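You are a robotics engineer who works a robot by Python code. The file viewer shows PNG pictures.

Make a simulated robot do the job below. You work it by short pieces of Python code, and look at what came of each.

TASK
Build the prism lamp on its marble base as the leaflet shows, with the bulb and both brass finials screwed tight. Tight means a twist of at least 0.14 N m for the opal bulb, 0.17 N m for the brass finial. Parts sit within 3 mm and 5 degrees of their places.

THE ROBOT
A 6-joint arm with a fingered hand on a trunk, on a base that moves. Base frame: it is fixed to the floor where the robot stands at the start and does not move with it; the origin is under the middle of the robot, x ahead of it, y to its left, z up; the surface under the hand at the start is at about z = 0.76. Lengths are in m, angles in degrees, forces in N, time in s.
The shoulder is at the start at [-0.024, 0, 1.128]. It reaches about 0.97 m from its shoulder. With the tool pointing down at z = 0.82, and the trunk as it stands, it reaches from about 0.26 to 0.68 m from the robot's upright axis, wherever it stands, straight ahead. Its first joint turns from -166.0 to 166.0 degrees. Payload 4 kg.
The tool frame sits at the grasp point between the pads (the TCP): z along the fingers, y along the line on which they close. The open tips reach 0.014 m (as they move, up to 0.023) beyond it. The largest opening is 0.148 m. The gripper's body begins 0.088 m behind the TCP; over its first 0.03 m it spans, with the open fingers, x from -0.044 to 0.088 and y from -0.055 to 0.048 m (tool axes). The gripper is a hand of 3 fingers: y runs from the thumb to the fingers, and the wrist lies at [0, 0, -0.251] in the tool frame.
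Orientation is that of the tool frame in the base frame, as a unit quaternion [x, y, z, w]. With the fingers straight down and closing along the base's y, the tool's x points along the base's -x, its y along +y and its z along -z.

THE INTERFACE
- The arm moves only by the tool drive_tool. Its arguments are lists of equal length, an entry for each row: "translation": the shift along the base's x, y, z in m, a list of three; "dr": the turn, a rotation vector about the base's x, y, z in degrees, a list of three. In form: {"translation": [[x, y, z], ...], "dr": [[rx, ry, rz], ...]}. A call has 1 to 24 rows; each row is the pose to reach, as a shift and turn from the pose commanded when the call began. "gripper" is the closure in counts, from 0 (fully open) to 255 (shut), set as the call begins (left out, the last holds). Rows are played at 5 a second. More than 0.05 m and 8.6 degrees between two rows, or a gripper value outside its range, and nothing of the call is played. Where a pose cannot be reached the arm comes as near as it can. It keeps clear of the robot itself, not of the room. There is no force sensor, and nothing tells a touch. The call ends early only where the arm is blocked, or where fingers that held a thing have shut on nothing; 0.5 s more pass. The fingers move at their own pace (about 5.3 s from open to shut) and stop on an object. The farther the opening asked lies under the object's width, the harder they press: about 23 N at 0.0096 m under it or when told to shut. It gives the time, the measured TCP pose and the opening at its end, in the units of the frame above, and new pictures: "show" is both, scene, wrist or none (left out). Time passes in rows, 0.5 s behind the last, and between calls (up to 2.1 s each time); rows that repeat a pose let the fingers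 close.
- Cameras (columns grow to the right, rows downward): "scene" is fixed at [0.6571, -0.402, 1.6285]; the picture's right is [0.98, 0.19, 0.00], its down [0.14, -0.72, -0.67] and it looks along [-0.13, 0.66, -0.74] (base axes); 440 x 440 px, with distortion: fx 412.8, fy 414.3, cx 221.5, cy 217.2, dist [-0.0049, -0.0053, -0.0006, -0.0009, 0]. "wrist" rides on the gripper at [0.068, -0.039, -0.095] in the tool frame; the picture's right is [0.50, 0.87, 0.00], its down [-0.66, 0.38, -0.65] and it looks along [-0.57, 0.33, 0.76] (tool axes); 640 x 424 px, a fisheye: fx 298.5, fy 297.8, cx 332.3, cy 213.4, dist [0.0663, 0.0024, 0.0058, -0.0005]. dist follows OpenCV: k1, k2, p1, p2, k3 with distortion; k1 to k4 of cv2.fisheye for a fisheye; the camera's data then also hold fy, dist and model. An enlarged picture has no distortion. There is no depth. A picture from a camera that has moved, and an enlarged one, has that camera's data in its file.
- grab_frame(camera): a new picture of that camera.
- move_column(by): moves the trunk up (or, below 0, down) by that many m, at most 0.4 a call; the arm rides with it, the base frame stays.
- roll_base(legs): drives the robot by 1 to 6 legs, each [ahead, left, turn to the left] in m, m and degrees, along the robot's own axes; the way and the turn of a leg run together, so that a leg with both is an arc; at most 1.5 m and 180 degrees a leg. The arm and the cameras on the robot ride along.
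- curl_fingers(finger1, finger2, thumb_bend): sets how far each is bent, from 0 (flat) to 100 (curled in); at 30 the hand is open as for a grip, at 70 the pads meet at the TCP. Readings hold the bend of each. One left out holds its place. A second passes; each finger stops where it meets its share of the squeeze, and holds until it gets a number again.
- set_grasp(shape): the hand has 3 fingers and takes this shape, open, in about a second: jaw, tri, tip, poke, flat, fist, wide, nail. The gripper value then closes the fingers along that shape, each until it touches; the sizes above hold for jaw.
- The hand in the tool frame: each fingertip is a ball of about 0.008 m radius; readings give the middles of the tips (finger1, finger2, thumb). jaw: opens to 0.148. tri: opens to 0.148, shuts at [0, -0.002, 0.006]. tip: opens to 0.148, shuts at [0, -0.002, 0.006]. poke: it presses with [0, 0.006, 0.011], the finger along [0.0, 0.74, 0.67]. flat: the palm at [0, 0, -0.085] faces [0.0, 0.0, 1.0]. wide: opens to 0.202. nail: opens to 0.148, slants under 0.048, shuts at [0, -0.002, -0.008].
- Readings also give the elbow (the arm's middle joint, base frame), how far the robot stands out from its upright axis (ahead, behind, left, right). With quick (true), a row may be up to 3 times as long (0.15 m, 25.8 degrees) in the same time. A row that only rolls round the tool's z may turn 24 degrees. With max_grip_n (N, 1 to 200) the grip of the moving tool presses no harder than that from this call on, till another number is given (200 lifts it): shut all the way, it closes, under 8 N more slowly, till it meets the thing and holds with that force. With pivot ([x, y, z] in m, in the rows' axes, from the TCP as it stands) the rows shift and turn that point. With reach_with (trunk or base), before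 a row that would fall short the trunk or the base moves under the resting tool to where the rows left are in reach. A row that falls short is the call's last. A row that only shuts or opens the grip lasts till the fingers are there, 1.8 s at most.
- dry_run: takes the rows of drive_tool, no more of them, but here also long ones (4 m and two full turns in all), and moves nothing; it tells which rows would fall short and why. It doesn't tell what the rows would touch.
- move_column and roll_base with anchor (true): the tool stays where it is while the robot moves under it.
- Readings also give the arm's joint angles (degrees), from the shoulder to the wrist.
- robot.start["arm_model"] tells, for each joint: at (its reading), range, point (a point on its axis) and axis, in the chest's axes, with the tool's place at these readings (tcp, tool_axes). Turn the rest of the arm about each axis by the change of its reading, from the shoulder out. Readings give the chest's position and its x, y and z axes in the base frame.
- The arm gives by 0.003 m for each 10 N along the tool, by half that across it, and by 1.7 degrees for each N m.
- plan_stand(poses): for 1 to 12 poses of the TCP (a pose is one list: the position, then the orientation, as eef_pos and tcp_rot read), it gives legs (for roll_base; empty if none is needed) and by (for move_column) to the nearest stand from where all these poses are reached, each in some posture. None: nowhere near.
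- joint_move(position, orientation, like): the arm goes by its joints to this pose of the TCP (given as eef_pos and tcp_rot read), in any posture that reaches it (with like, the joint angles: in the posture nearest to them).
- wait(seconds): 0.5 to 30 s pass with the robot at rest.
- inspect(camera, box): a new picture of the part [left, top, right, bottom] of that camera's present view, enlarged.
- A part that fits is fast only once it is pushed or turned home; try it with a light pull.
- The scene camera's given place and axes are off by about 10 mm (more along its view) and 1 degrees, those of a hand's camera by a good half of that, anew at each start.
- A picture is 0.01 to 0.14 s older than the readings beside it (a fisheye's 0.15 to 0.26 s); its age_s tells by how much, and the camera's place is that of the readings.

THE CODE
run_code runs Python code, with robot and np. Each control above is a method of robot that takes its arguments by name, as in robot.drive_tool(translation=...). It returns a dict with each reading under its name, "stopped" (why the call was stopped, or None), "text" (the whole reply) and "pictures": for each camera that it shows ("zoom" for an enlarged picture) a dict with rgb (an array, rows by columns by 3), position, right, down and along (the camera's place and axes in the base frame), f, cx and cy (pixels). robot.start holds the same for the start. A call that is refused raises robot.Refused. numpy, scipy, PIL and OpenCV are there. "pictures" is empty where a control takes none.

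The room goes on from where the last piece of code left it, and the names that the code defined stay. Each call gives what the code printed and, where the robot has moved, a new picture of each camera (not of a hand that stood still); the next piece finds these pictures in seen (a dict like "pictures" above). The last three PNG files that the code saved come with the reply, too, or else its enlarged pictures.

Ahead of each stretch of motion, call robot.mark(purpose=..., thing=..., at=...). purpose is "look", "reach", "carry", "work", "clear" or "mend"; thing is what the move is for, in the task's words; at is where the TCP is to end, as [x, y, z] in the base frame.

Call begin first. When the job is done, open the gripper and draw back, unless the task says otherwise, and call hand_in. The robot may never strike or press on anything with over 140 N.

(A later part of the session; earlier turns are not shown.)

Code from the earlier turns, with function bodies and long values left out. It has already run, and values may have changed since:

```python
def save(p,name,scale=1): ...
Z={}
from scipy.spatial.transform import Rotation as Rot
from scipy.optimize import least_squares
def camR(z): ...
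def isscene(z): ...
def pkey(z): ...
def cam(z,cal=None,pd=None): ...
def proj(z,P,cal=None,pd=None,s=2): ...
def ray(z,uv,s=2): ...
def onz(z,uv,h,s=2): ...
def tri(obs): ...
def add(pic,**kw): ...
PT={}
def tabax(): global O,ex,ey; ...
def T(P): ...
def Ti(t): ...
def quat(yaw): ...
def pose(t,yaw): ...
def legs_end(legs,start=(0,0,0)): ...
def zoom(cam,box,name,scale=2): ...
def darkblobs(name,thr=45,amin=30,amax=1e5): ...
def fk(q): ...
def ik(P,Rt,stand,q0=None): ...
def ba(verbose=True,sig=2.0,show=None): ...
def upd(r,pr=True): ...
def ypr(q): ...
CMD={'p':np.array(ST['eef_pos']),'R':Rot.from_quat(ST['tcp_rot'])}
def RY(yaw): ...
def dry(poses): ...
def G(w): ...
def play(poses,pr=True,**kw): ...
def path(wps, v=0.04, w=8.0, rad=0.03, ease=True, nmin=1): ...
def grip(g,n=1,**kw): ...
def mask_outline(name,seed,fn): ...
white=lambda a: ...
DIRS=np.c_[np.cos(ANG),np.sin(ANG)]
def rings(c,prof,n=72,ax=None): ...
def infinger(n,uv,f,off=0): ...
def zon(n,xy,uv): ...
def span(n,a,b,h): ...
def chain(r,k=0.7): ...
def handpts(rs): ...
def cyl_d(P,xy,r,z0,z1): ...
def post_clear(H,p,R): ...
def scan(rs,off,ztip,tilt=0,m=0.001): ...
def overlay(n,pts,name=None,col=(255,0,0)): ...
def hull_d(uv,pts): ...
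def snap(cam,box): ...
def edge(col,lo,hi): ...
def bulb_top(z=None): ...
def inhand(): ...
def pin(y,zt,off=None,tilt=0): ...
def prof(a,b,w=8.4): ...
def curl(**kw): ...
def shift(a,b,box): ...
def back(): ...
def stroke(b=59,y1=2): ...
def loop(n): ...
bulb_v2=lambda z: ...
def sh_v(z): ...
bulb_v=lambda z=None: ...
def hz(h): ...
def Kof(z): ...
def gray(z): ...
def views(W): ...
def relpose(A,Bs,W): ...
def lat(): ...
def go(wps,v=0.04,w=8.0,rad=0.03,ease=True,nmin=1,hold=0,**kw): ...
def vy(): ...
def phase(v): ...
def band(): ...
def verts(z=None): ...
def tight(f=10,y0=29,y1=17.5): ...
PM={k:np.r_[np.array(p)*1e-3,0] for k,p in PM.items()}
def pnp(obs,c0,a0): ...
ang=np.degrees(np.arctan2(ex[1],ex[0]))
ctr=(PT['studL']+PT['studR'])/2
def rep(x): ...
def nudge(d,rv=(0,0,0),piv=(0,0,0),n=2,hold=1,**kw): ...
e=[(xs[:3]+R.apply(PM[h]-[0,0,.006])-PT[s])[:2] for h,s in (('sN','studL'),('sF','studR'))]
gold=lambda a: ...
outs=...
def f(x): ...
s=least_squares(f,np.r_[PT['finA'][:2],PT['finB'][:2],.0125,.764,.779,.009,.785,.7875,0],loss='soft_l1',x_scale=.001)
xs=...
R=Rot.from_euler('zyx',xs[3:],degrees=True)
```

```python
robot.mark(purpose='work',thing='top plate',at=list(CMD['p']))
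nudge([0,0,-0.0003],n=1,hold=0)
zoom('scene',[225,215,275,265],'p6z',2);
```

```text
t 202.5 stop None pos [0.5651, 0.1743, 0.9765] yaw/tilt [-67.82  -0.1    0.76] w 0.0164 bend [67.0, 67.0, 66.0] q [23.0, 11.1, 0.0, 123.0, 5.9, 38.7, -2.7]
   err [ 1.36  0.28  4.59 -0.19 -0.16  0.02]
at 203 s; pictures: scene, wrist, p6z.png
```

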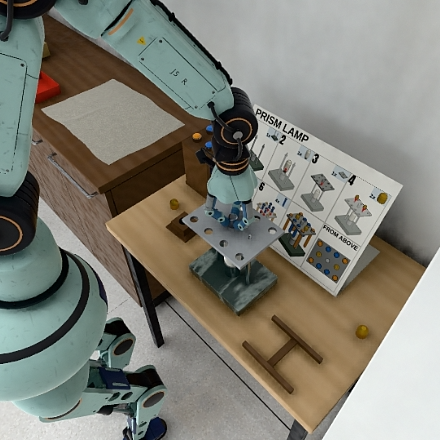

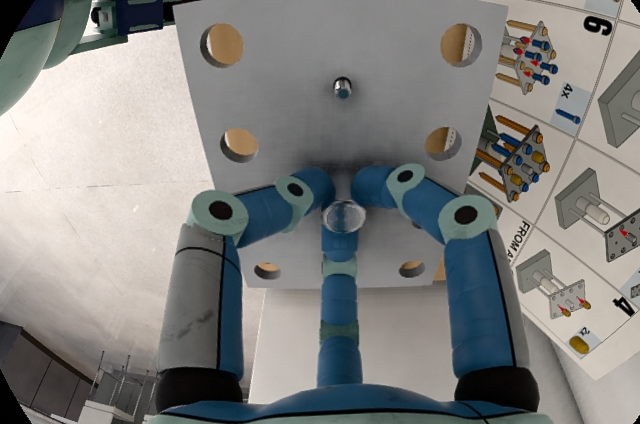

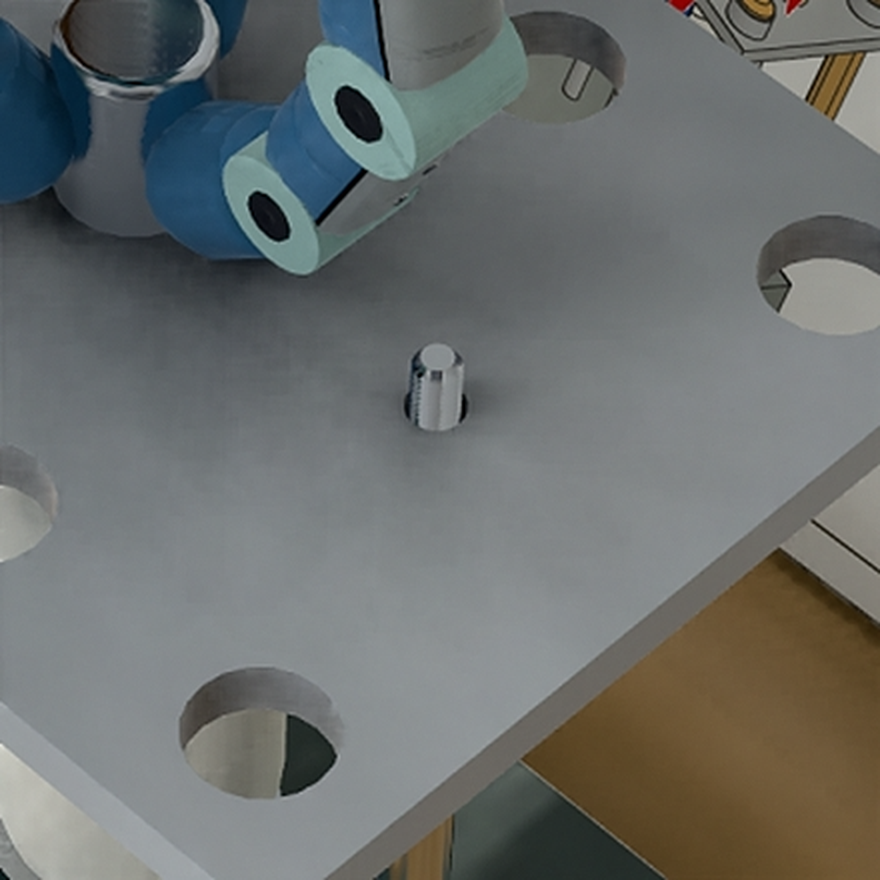

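```python
print('stud',zon('c1t',PT['studR'],(734,128)),'collar',zon('c1t',PT['studR'],(731,229.5)),'stud',zon('p6z',PT['studR'],(437,357)),'plate',zon('p6z',PT['studR'],(436,406.5)))
P=onz('p6z',(262,667),0.9596);print('wall',zon('p6z',P,(262,709)))
P=onz('p6z',(836,215),0.9596);print('wall',zon('p6z',P,(830,259)))
P=onz('c1a',(1181,895),0.7831);print('corner',zon('c1a',P,(1196,877)))
P=onz('p4h',(608,828),0.9800);print('hole',zon('p4h',P,(597,731)))
# collar from the close wrist picture: same camera, both circles
z=Z['c4w']
def f(x):
    return np.r_[proj('c4w',x[:3])-(617,1104),hull_d(proj('c4w',rings(x[:3],[(x[4],x[3])])),[(320,705),(318,767),(350,835),(410,884),(365,620),(440,565),(515,538),(630,540),(715,575),(778,630),(799,705),(782,775),(745,830)]),(x[4]-.009)*1e5]
s=least_squares(f,np.r_[PT['studR'],-.018,.009],x_scale=.001);print(s.x,np.round(s.fun,1))
```

```text
stud (np.float64(0.9684), np.float64(0.8)) collar (np.float64(0.9496), np.float64(2.3)) stud (np.float64(0.9682), np.float64(0.8)) plate (np.float64(0.959), np.float64(2.8))
wall (np.float64(0.9516), np.float64(1.4))
wall (np.float64(0.9514), np.float64(0.7))
corner (np.float64(0.7756), np.float64(1.4))
hole (np.float64(0.9724), np.float64(3.5))
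[ 0.6047  0.1427  0.969  -0.0179  0.009 ] [-2.3  0.4 -0.6 -0.2 -0.2  0.5  1.3  1.1  2.5 -1.3 -4.3  1.2  0.5 -0.7  0.6 -0. ]
at 203 s; pictures: none, as the robot has not moved
```

```python
robot.mark(purpose='work',thing='top plate',at=list(CMD['p']))
nudge([0,0,-0.004],n=2,hold=0)
z1=snap('scene',[225,215,275,265]);print(shift(Z['p6z']['rgb'].astype(np.float32),z1['rgb'].astype(np.float32),(80,320,185,410)))
robot.mark(purpose='clear',thing='top plate',at=list(CMD['p']+[0,0,.008]))
nudge([0,0,0.0075],n=2,hold=0)
grip(G(0.036))
zoom('scene',[175,180,295,300],'p7',2);zoom('scene',[225,215,275,265],'p7z',2);
```

```text
t 203.2 stop None pos [0.5649, 0.1741, 0.9755] yaw/tilt [-67.82  -0.16   0.86] w 0.0165 bend [67.0, 67.0, 66.0] q [23.0, 11.2, 0.0, 123.0, 6.0, 38.5, -2.8]
   err [ 1.16  0.08  7.59 -0.09 -0.23  0.02]
(0, 0, 1.0)
t 203.8 stop None pos [0.5647, 0.1735, 0.9766] yaw/tilt [-67.83   0.09   0.89] w 0.0162 bend [67.0, 67.0, 66.0] q [23.0, 11.0, 0.0, 123.0, 5.9, 38.9, -2.7]
   err [ 0.96 -0.52  1.19 -0.06  0.03  0.02]
t 204.8 stop None pos [0.5642, 0.1734, 0.9759] yaw/tilt [-67.83   0.09   0.89] w 0.0377 bend [60.0, 61.0, 60.0] q [23.0, 11.1, 0.0, 123.2, 5.9, 38.7, -2.7]
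   err [ 0.46 -0.62  0.49 -0.06  0.03  0.02]
at 205 s; pictures: scene, wrist, p7.png, p7z.png
```

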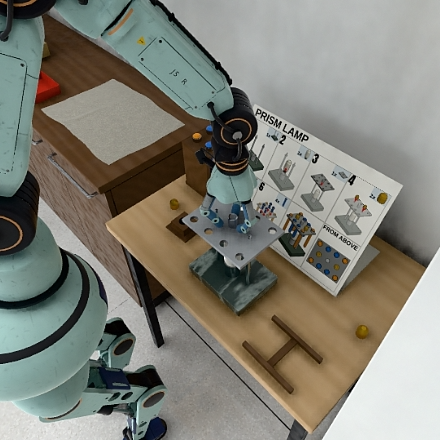

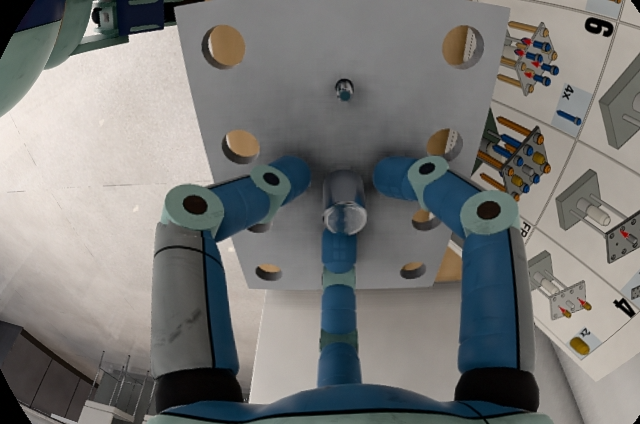

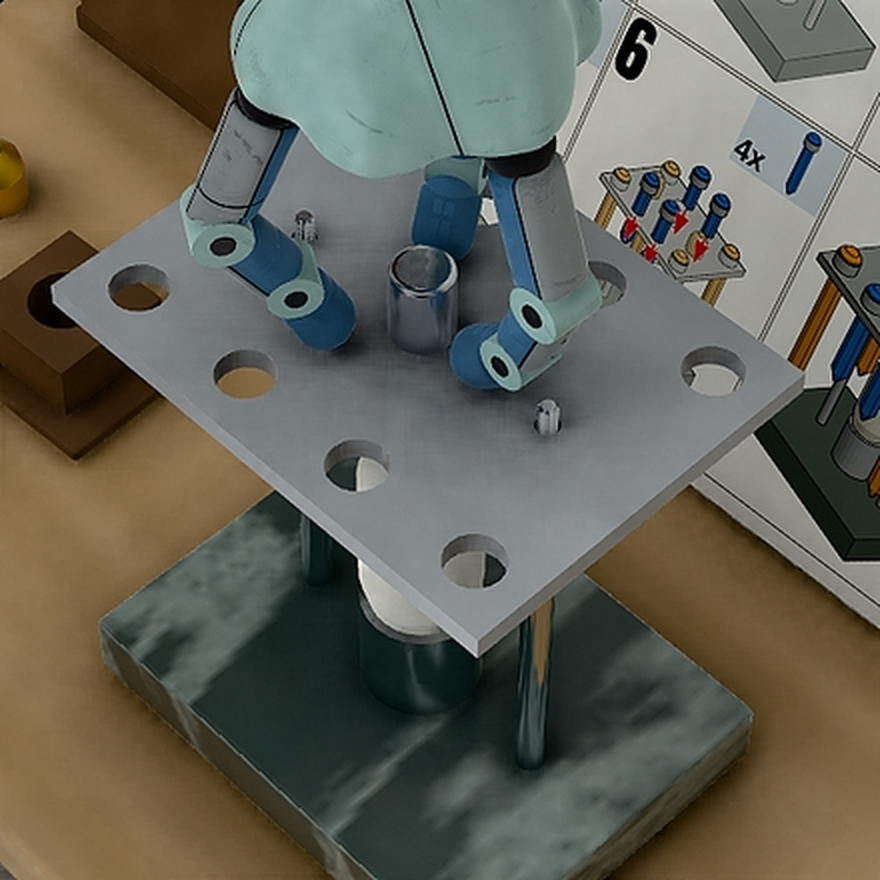

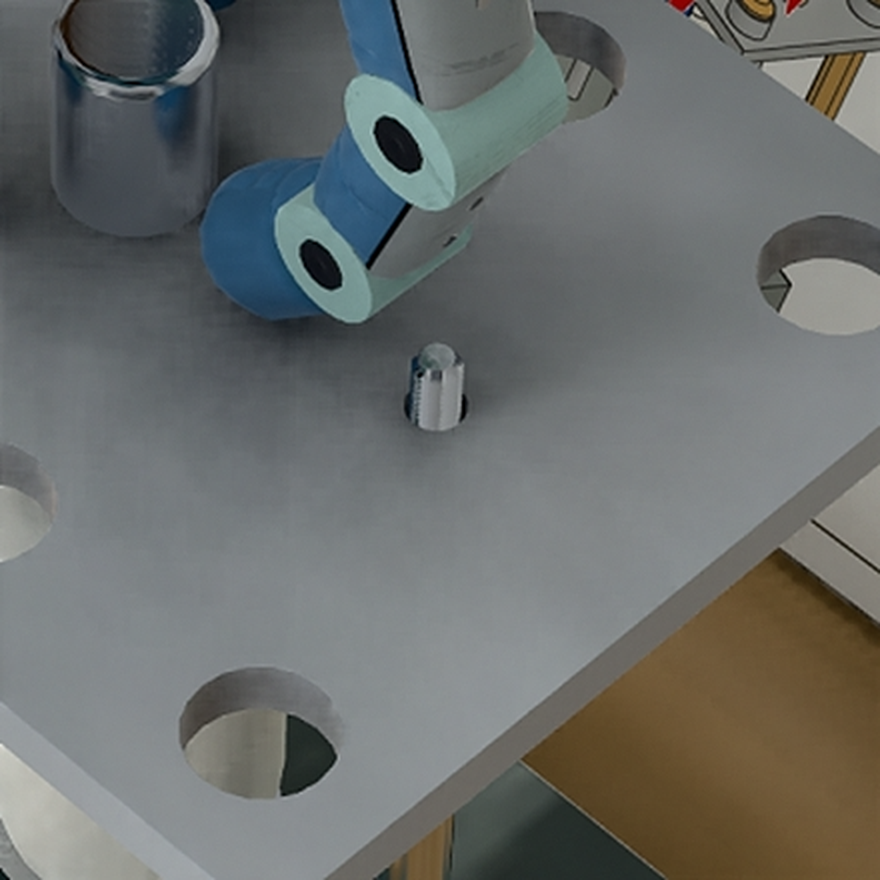

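```python
fa=PT['finA']
wps=[np.r_[CMD['p'][:2],1.025,-62],np.r_[Ti([-0.2,0.02,1.02]),-10],np.r_[fa[:2],0.92,22.7],np.r_[fa[:2],0.812,22.7]]
robot.mark(purpose='reach',thing='brass finial',at=list(wps[-1][:3]))
go(wps,v=0.035,rad=0.025,hold=2,gripper=G(0.038))
zoom('wrist',[295,115,385,205],'fa1',2);zoom('scene',[145,160,215,230],'fa1s',2);print(proj('fa1',fa))
```

```text
t 208.7 stop None pos [0.3661, 0.3845, 0.8121] yaw/tilt [22.84 -0.02 -0.11] w 0.0392 bend [60.0, 60.0, 59.0] q [-19.7, 34.8, 0.0, 121.0, -8.4, 17.5, -38.3]
   err [ 1.49 -0.47  0.1  -0.11 -0.02  0.14]
[669.9287 870.3563]
at 209 s; pictures: scene, wrist, fa1.png, fa1s.png
```

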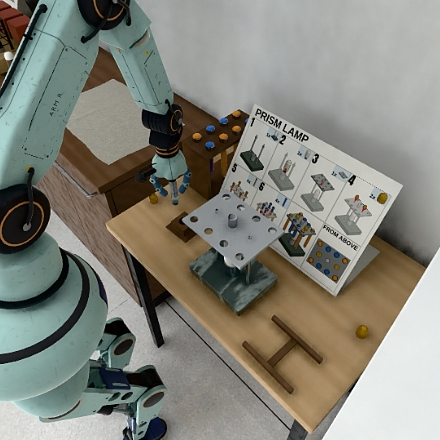

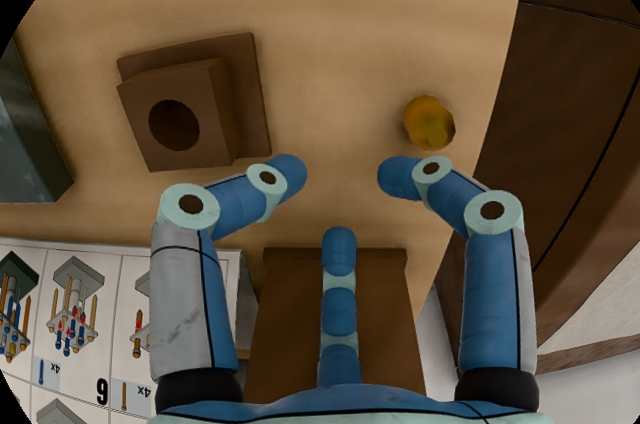

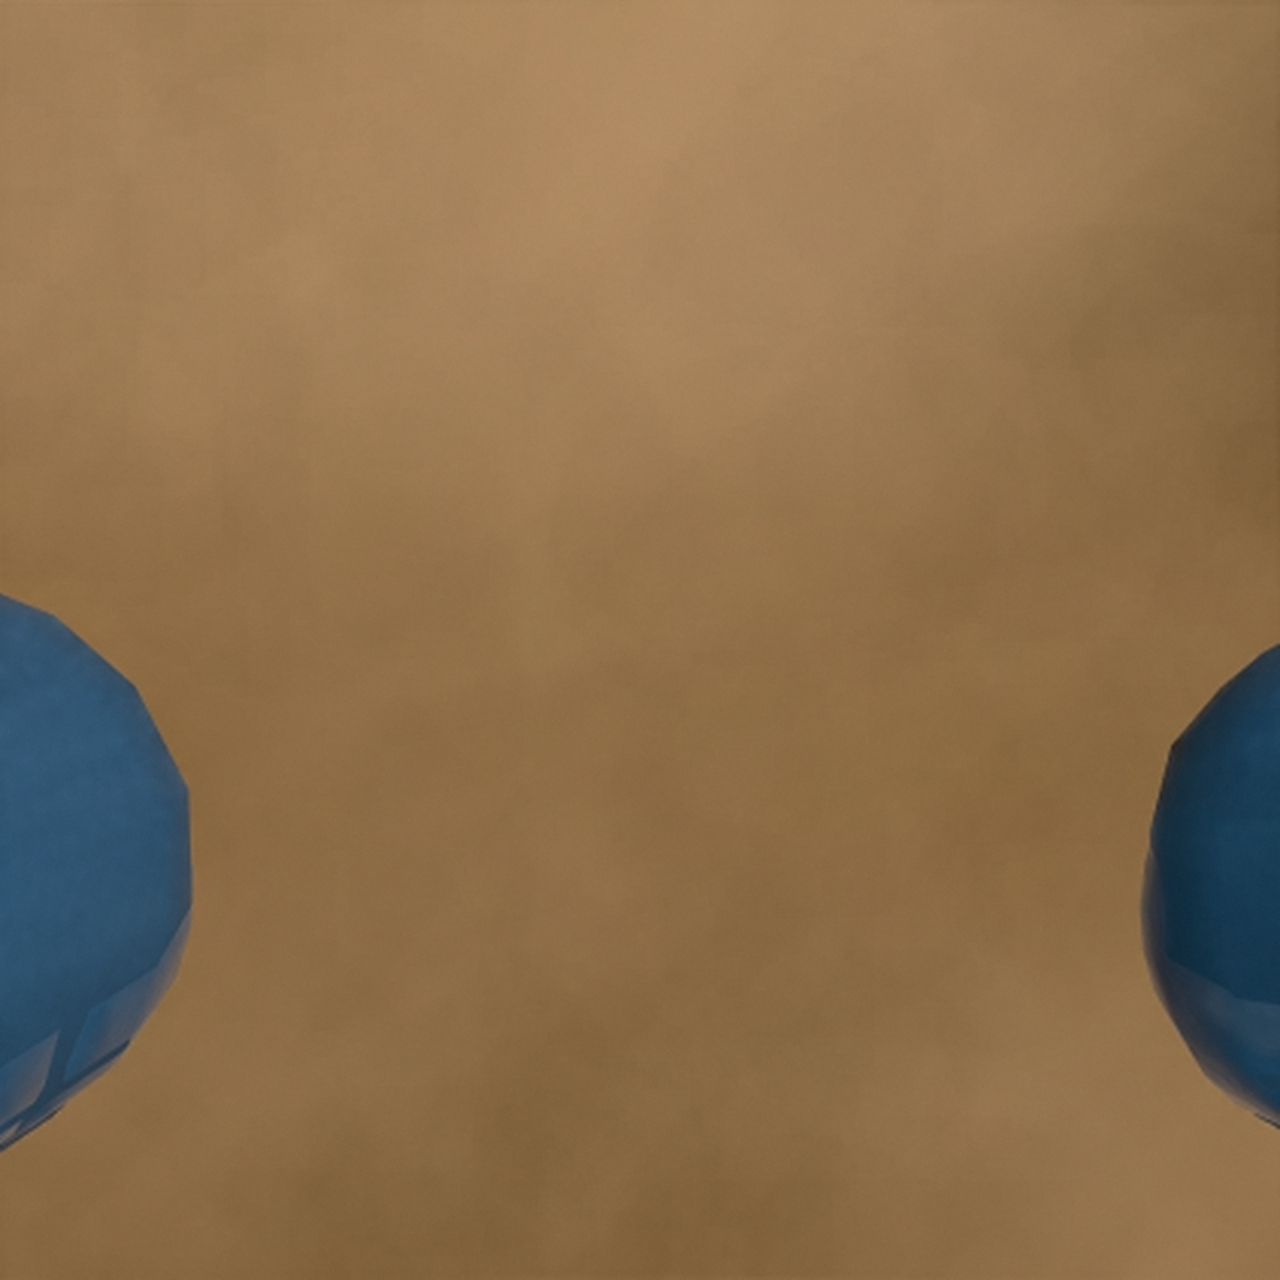

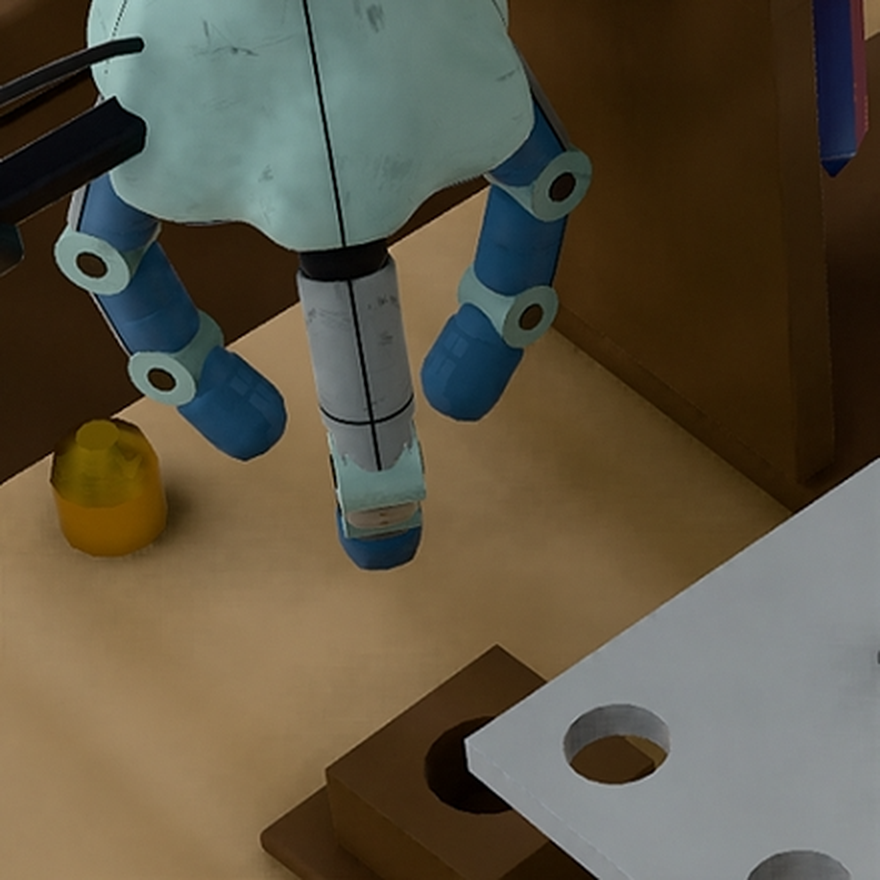

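```python
zoom('wrist',[385,80,475,170],'fa1',2)
print(onz('fa1s',(96,435),fa[2]),T(onz('fa1s',(96,435),fa[2])))
upd(robot.wait(seconds=0.5))
zoom('wrist',[385,80,475,170],'fa2',2);zoom('scene',[125,160,195,230],'fa2s',2);print(proj('fa2s',onz('fa1s',(96,435),fa[2])))
```

```text
[0.3001 0.3965 0.7873] [-0.3452  0.0202  0.7873]
t 209.4 stop None pos [0.366, 0.3844, 0.8123] yaw/tilt [22.84 -0.02 -0.11] w 0.0392 bend [60.0, 60.0, 59.0] q [-19.8, 34.8, 0.0, 121.0, -8.5, 17.5, -38.2]
[347.6342 434.9385]
at 209 s; pictures: scene, wrist, fa1.png, fa2.png, fa2s.png
```

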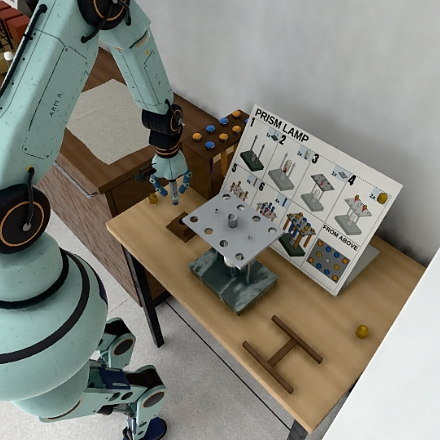

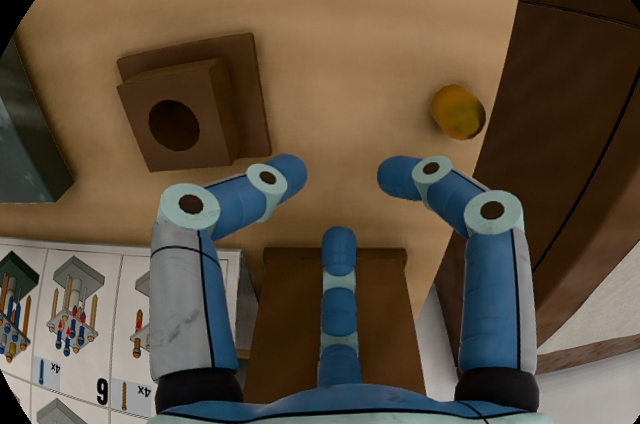

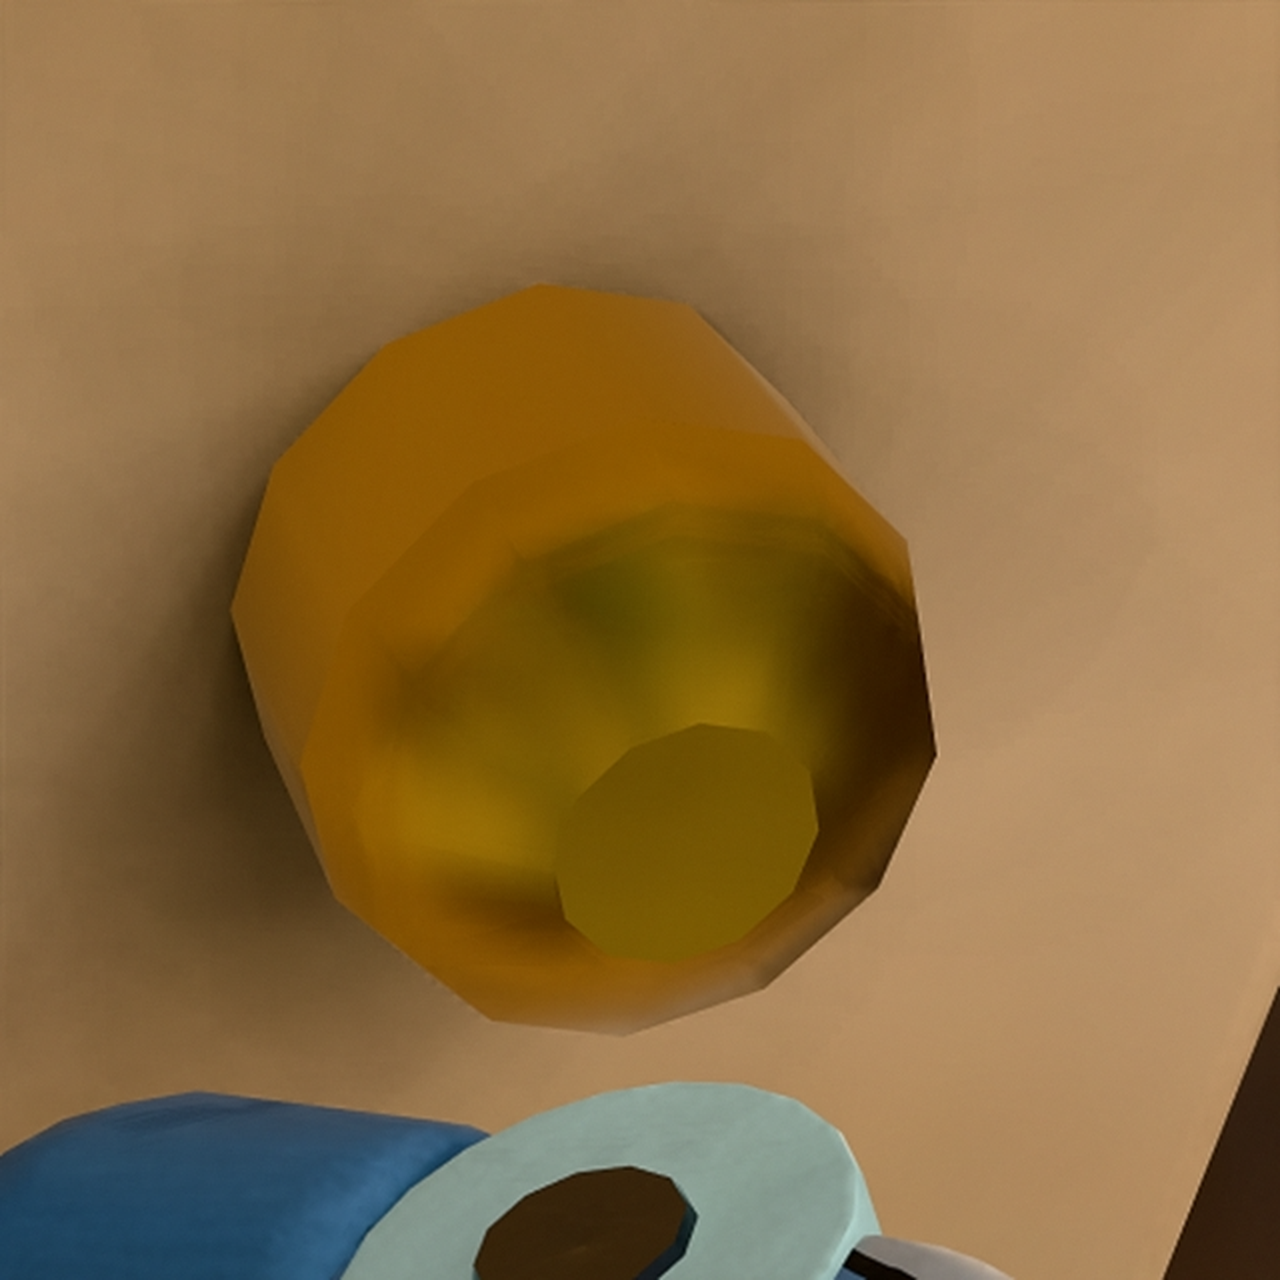

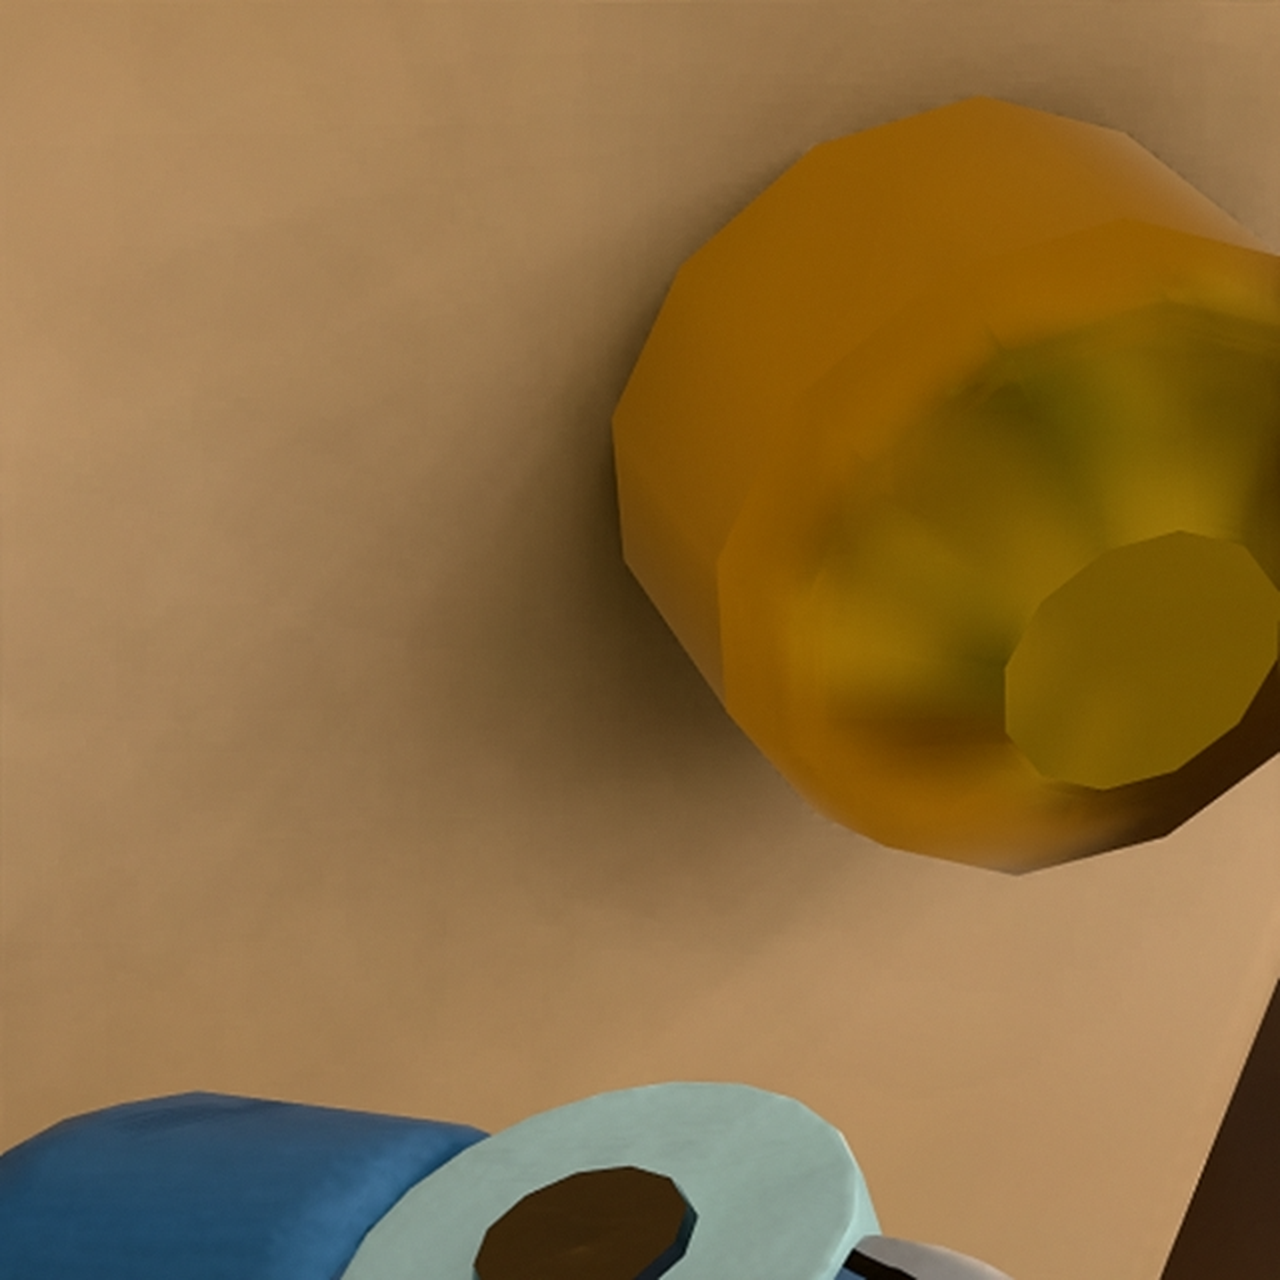

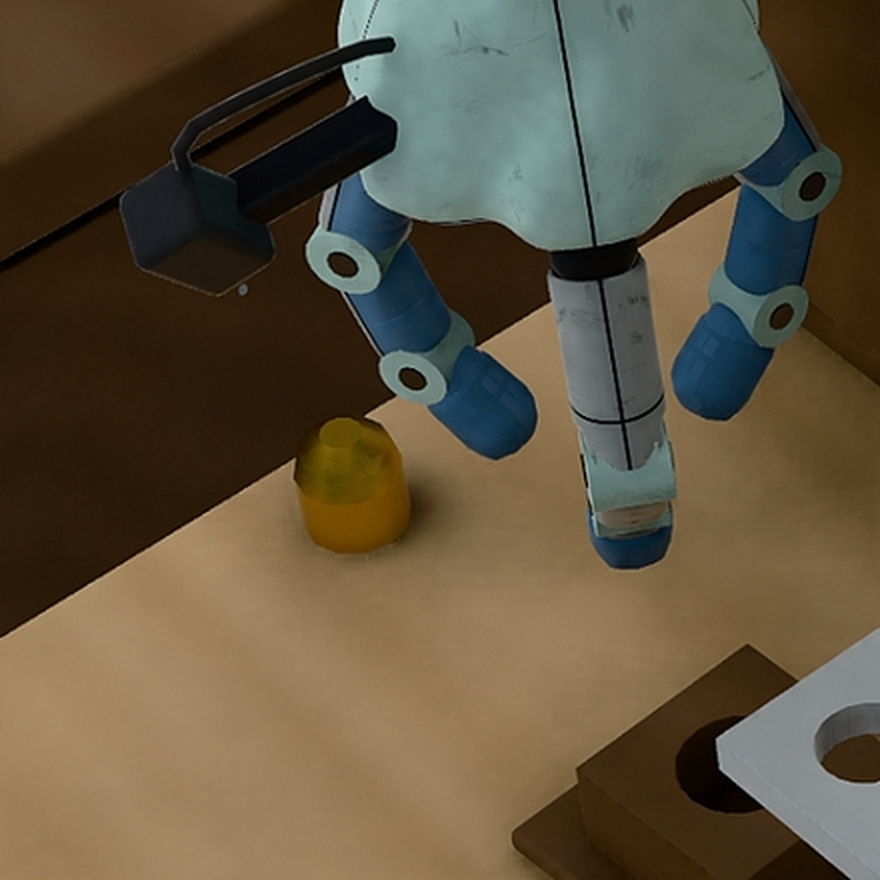

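```python
zoom('wrist',[415,70,505,160],'fa2',2);zoom('scene',[85,110,215,240],'cnt',2);zoom('wrist',[480,180,640,400],'cntw',2);
```

```text
at 209 s; pictures: fa2.png, cnt.png, cntw.png
```

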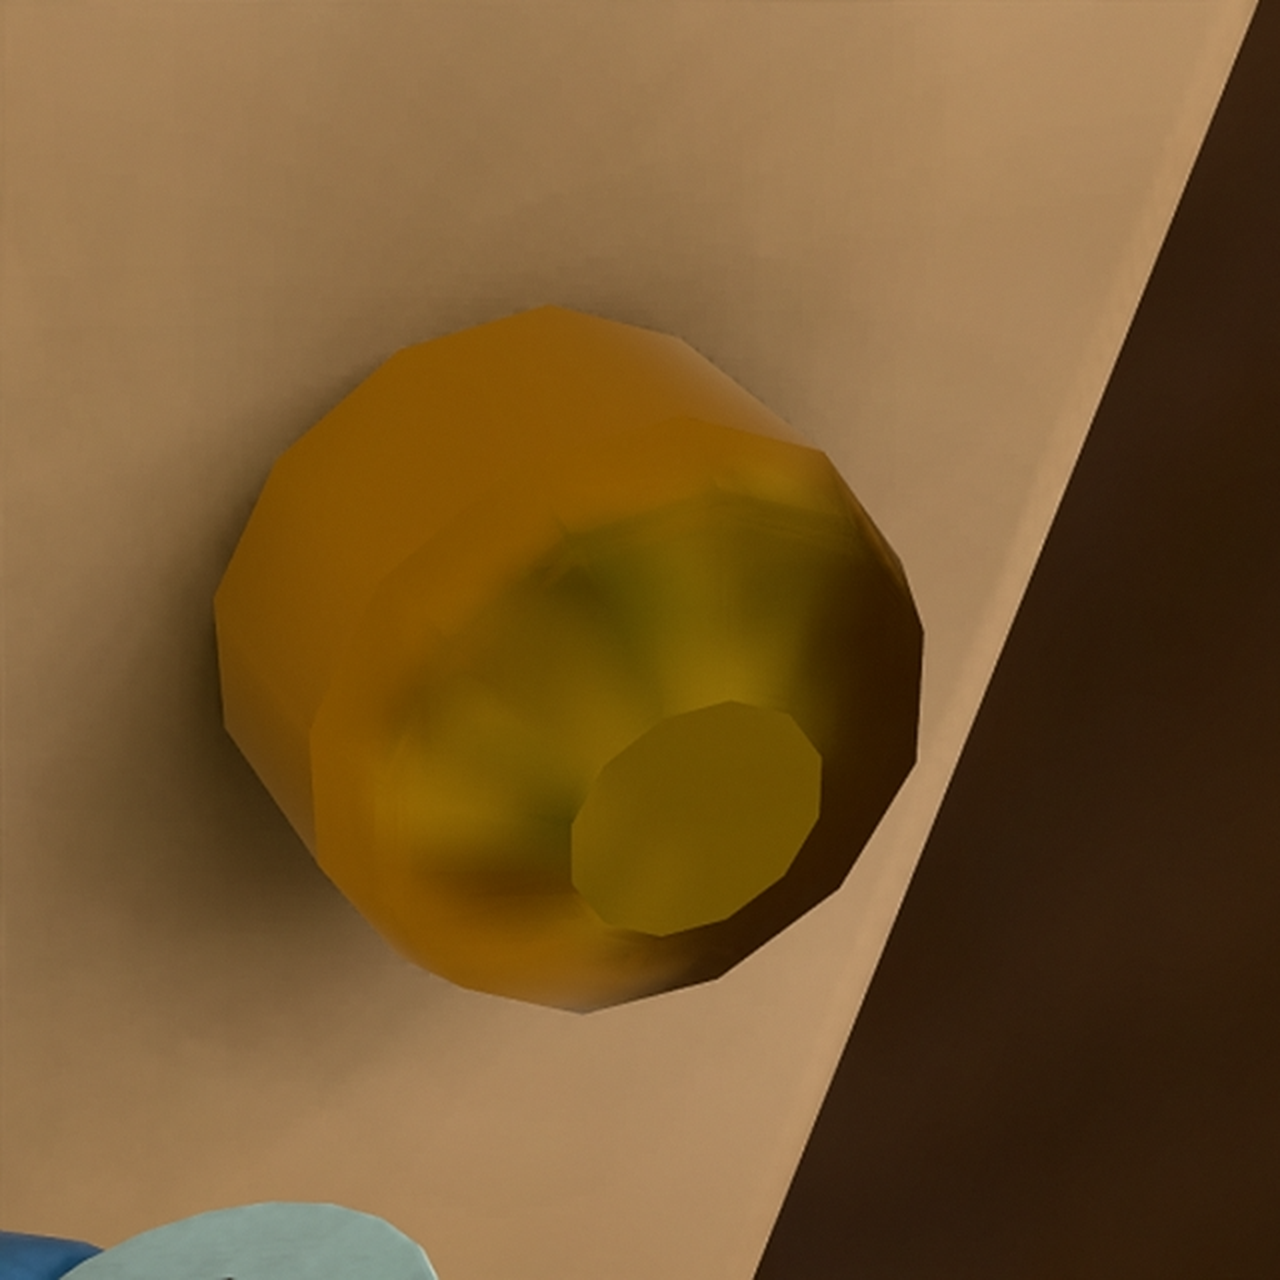

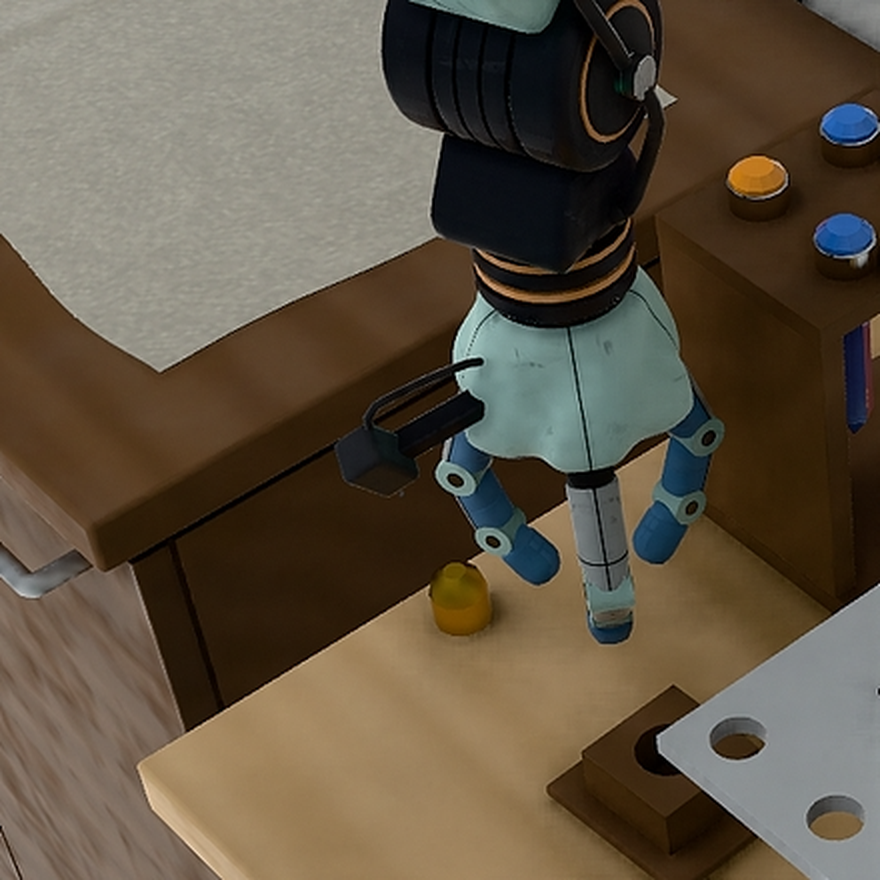

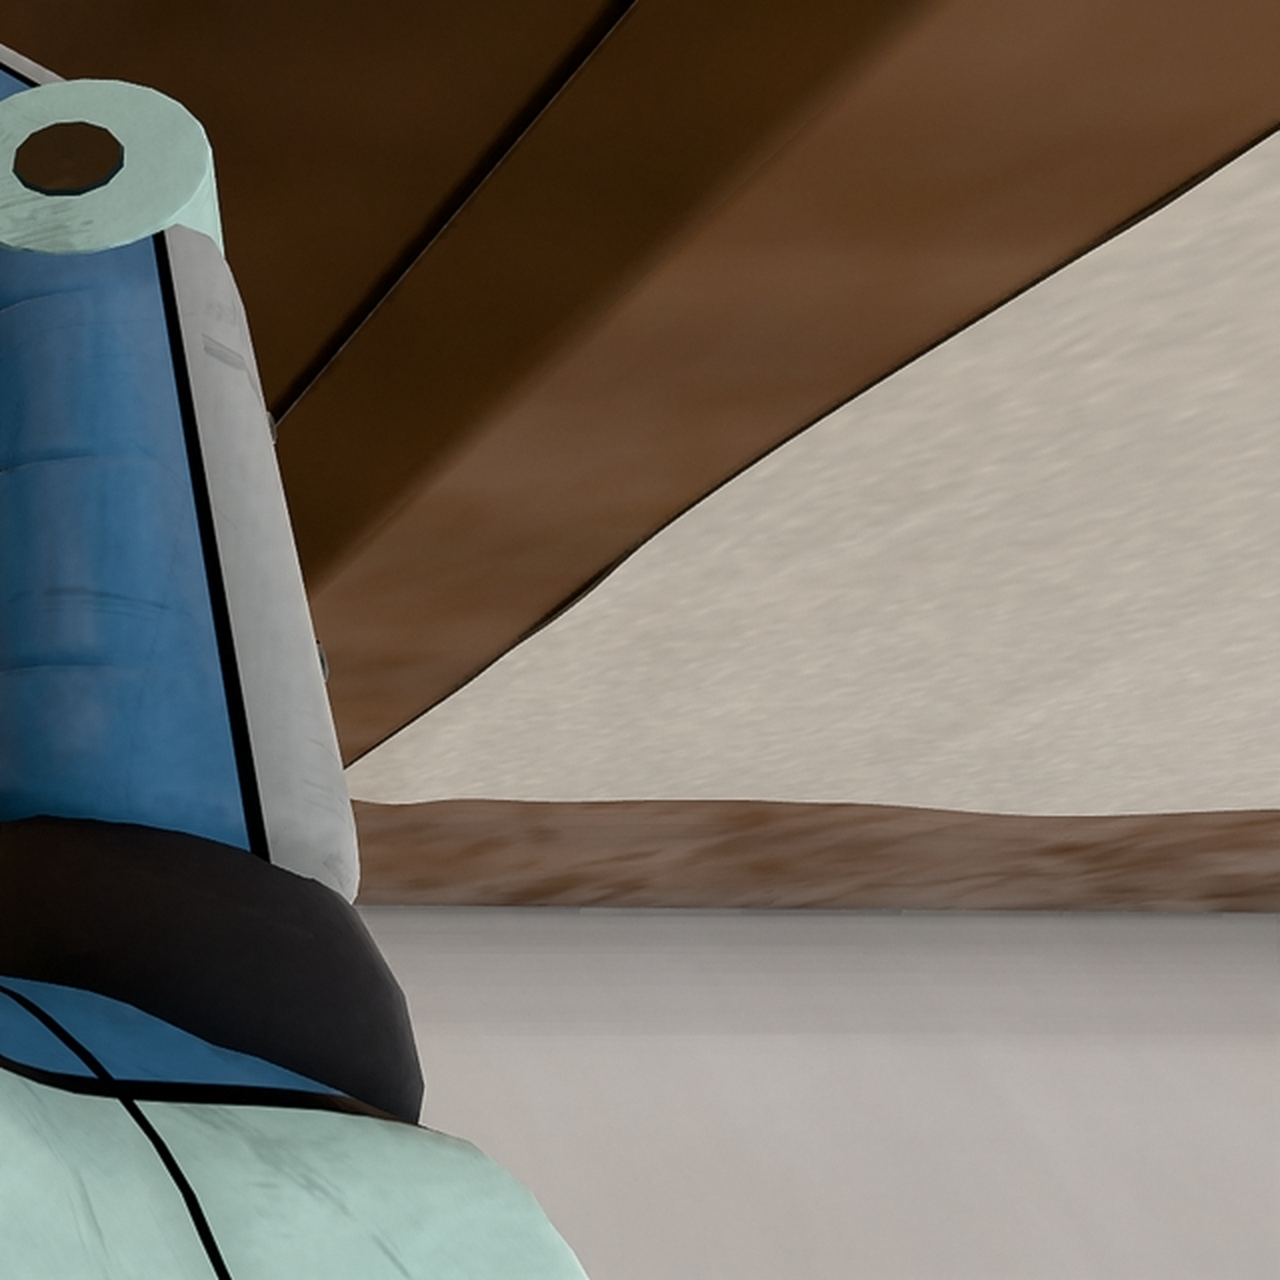

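```python
C,d1=ray('cnt',(95,527));_,d2=ray('cnt',(450,325));n=np.cross(d1,d2)
for uv in [(930,0),(320,585)]:
    Cw,d=ray('cntw',uv);print('counter',T(Cw+d*((C-Cw)@n)/(d@n)))
fa=tri([('fa2',(696,819)),('fa2s',(340,433))]);print(fa,T(fa),proj('fa2',fa),proj('fa2s',fa))
V={0:[(680,337),(548,305),(398,351),(274,462),(214,603),(224,730)],1:[(823,451),(690,417),None,None,(311,731),(318,865)]}
def f(x):
    r=[]
    for lv,vs in V.items():
        for i,uv in enumerate(vs):
            if uv: a=x[0]+x[7]*i*np.pi/6;r+=list(proj('fa2',fa+[x[1]*np.cos(a),x[1]*np.sin(a),x[2+lv]])-uv)
    for i,uv in zip((-1,-2,-3,-4,-5,-6),[(924,632),(916,762),(839,889),(718,978),(583,1013),(460,987)]):
        a=x[0]+x[7]*i*np.pi/6;r+=list(proj('fa2',fa+[x[4]*np.cos(a),x[4]*np.sin(a),x[5]])-uv)
    for i,uv in zip((1,0,-1,-2),[(729,700),(790,714),(821,757),(819,816)]):
        a=x[0]+x[7]*i*np.pi/6;r+=list(proj('fa2',fa+[x[6]*np.cos(a),x[6]*np.sin(a),0])-uv)
    return np.array(r)
best=min((least_squares(lambda y:f(np.r_[y,sg]),[a,.0125,-.027,-.01,.01,-.004,.0047],x_scale=.001,loss='soft_l1') for a in (0,2,4) for sg in (1,-1)),key=lambda s:s.cost);print(best.x,np.round(best.fun))
```

```text
counter [-0.4611  0.0338  0.8022]
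counter [-0.4601  0.171   0.8035]
[0.2974 0.3978 0.7859] [-0.3482  0.0197  0.7859] [692.8244 827.0847] [338.8031 433.8161]
[ 3.5983  0.0128 -0.0274 -0.0114  0.0112 -0.0055  0.0053] [ -0.   2.  -1.   1.  -2.   1.  -1.   1.  -3.  -0.  -2.   2.  -2.   3. -12.   1.  -7.   2.  -4.   4.  -4.   1.  -3.   1.  -3.   1.  -4.   3.  -5.   4.  -1.
   4.   0.   2.   0.   2.   3.   4.   3.   6.]
at 209 s; pictures: none, as the robot has not moved
```

```python
FP=[(.0128,0),(.0128,.016),(.0112,.022),(.0052,.0277)]
tgt=[0.2967,0.3982,0.7785]
robot.mark(purpose='reach',thing='brass finial',at=tgt)
go([[tgt[0],tgt[1],0.815,22.7],tgt+[22.7]],v=0.018,rad=0.008,gripper=G(0.040),hold=2)
zoom('wrist',[290,140,400,250],'fa3',2);zoom('scene',[125,160,195,230],'fa3s',2);
```

```text
t 211.3 stop None pos [0.2959, 0.3974, 0.7799] yaw/tilt [22.84 -0.02 -0.11] w 0.0409 bend [59.0, 59.0, 59.0] q [-29.1, 39.6, 0.0, 121.7, -16.5, 12.9, -20.9]
   err [-0.8  -0.8   1.4  -0.11 -0.02  0.14]
at 211 s; pictures: scene, wrist, fa3.png, fa3s.png
```

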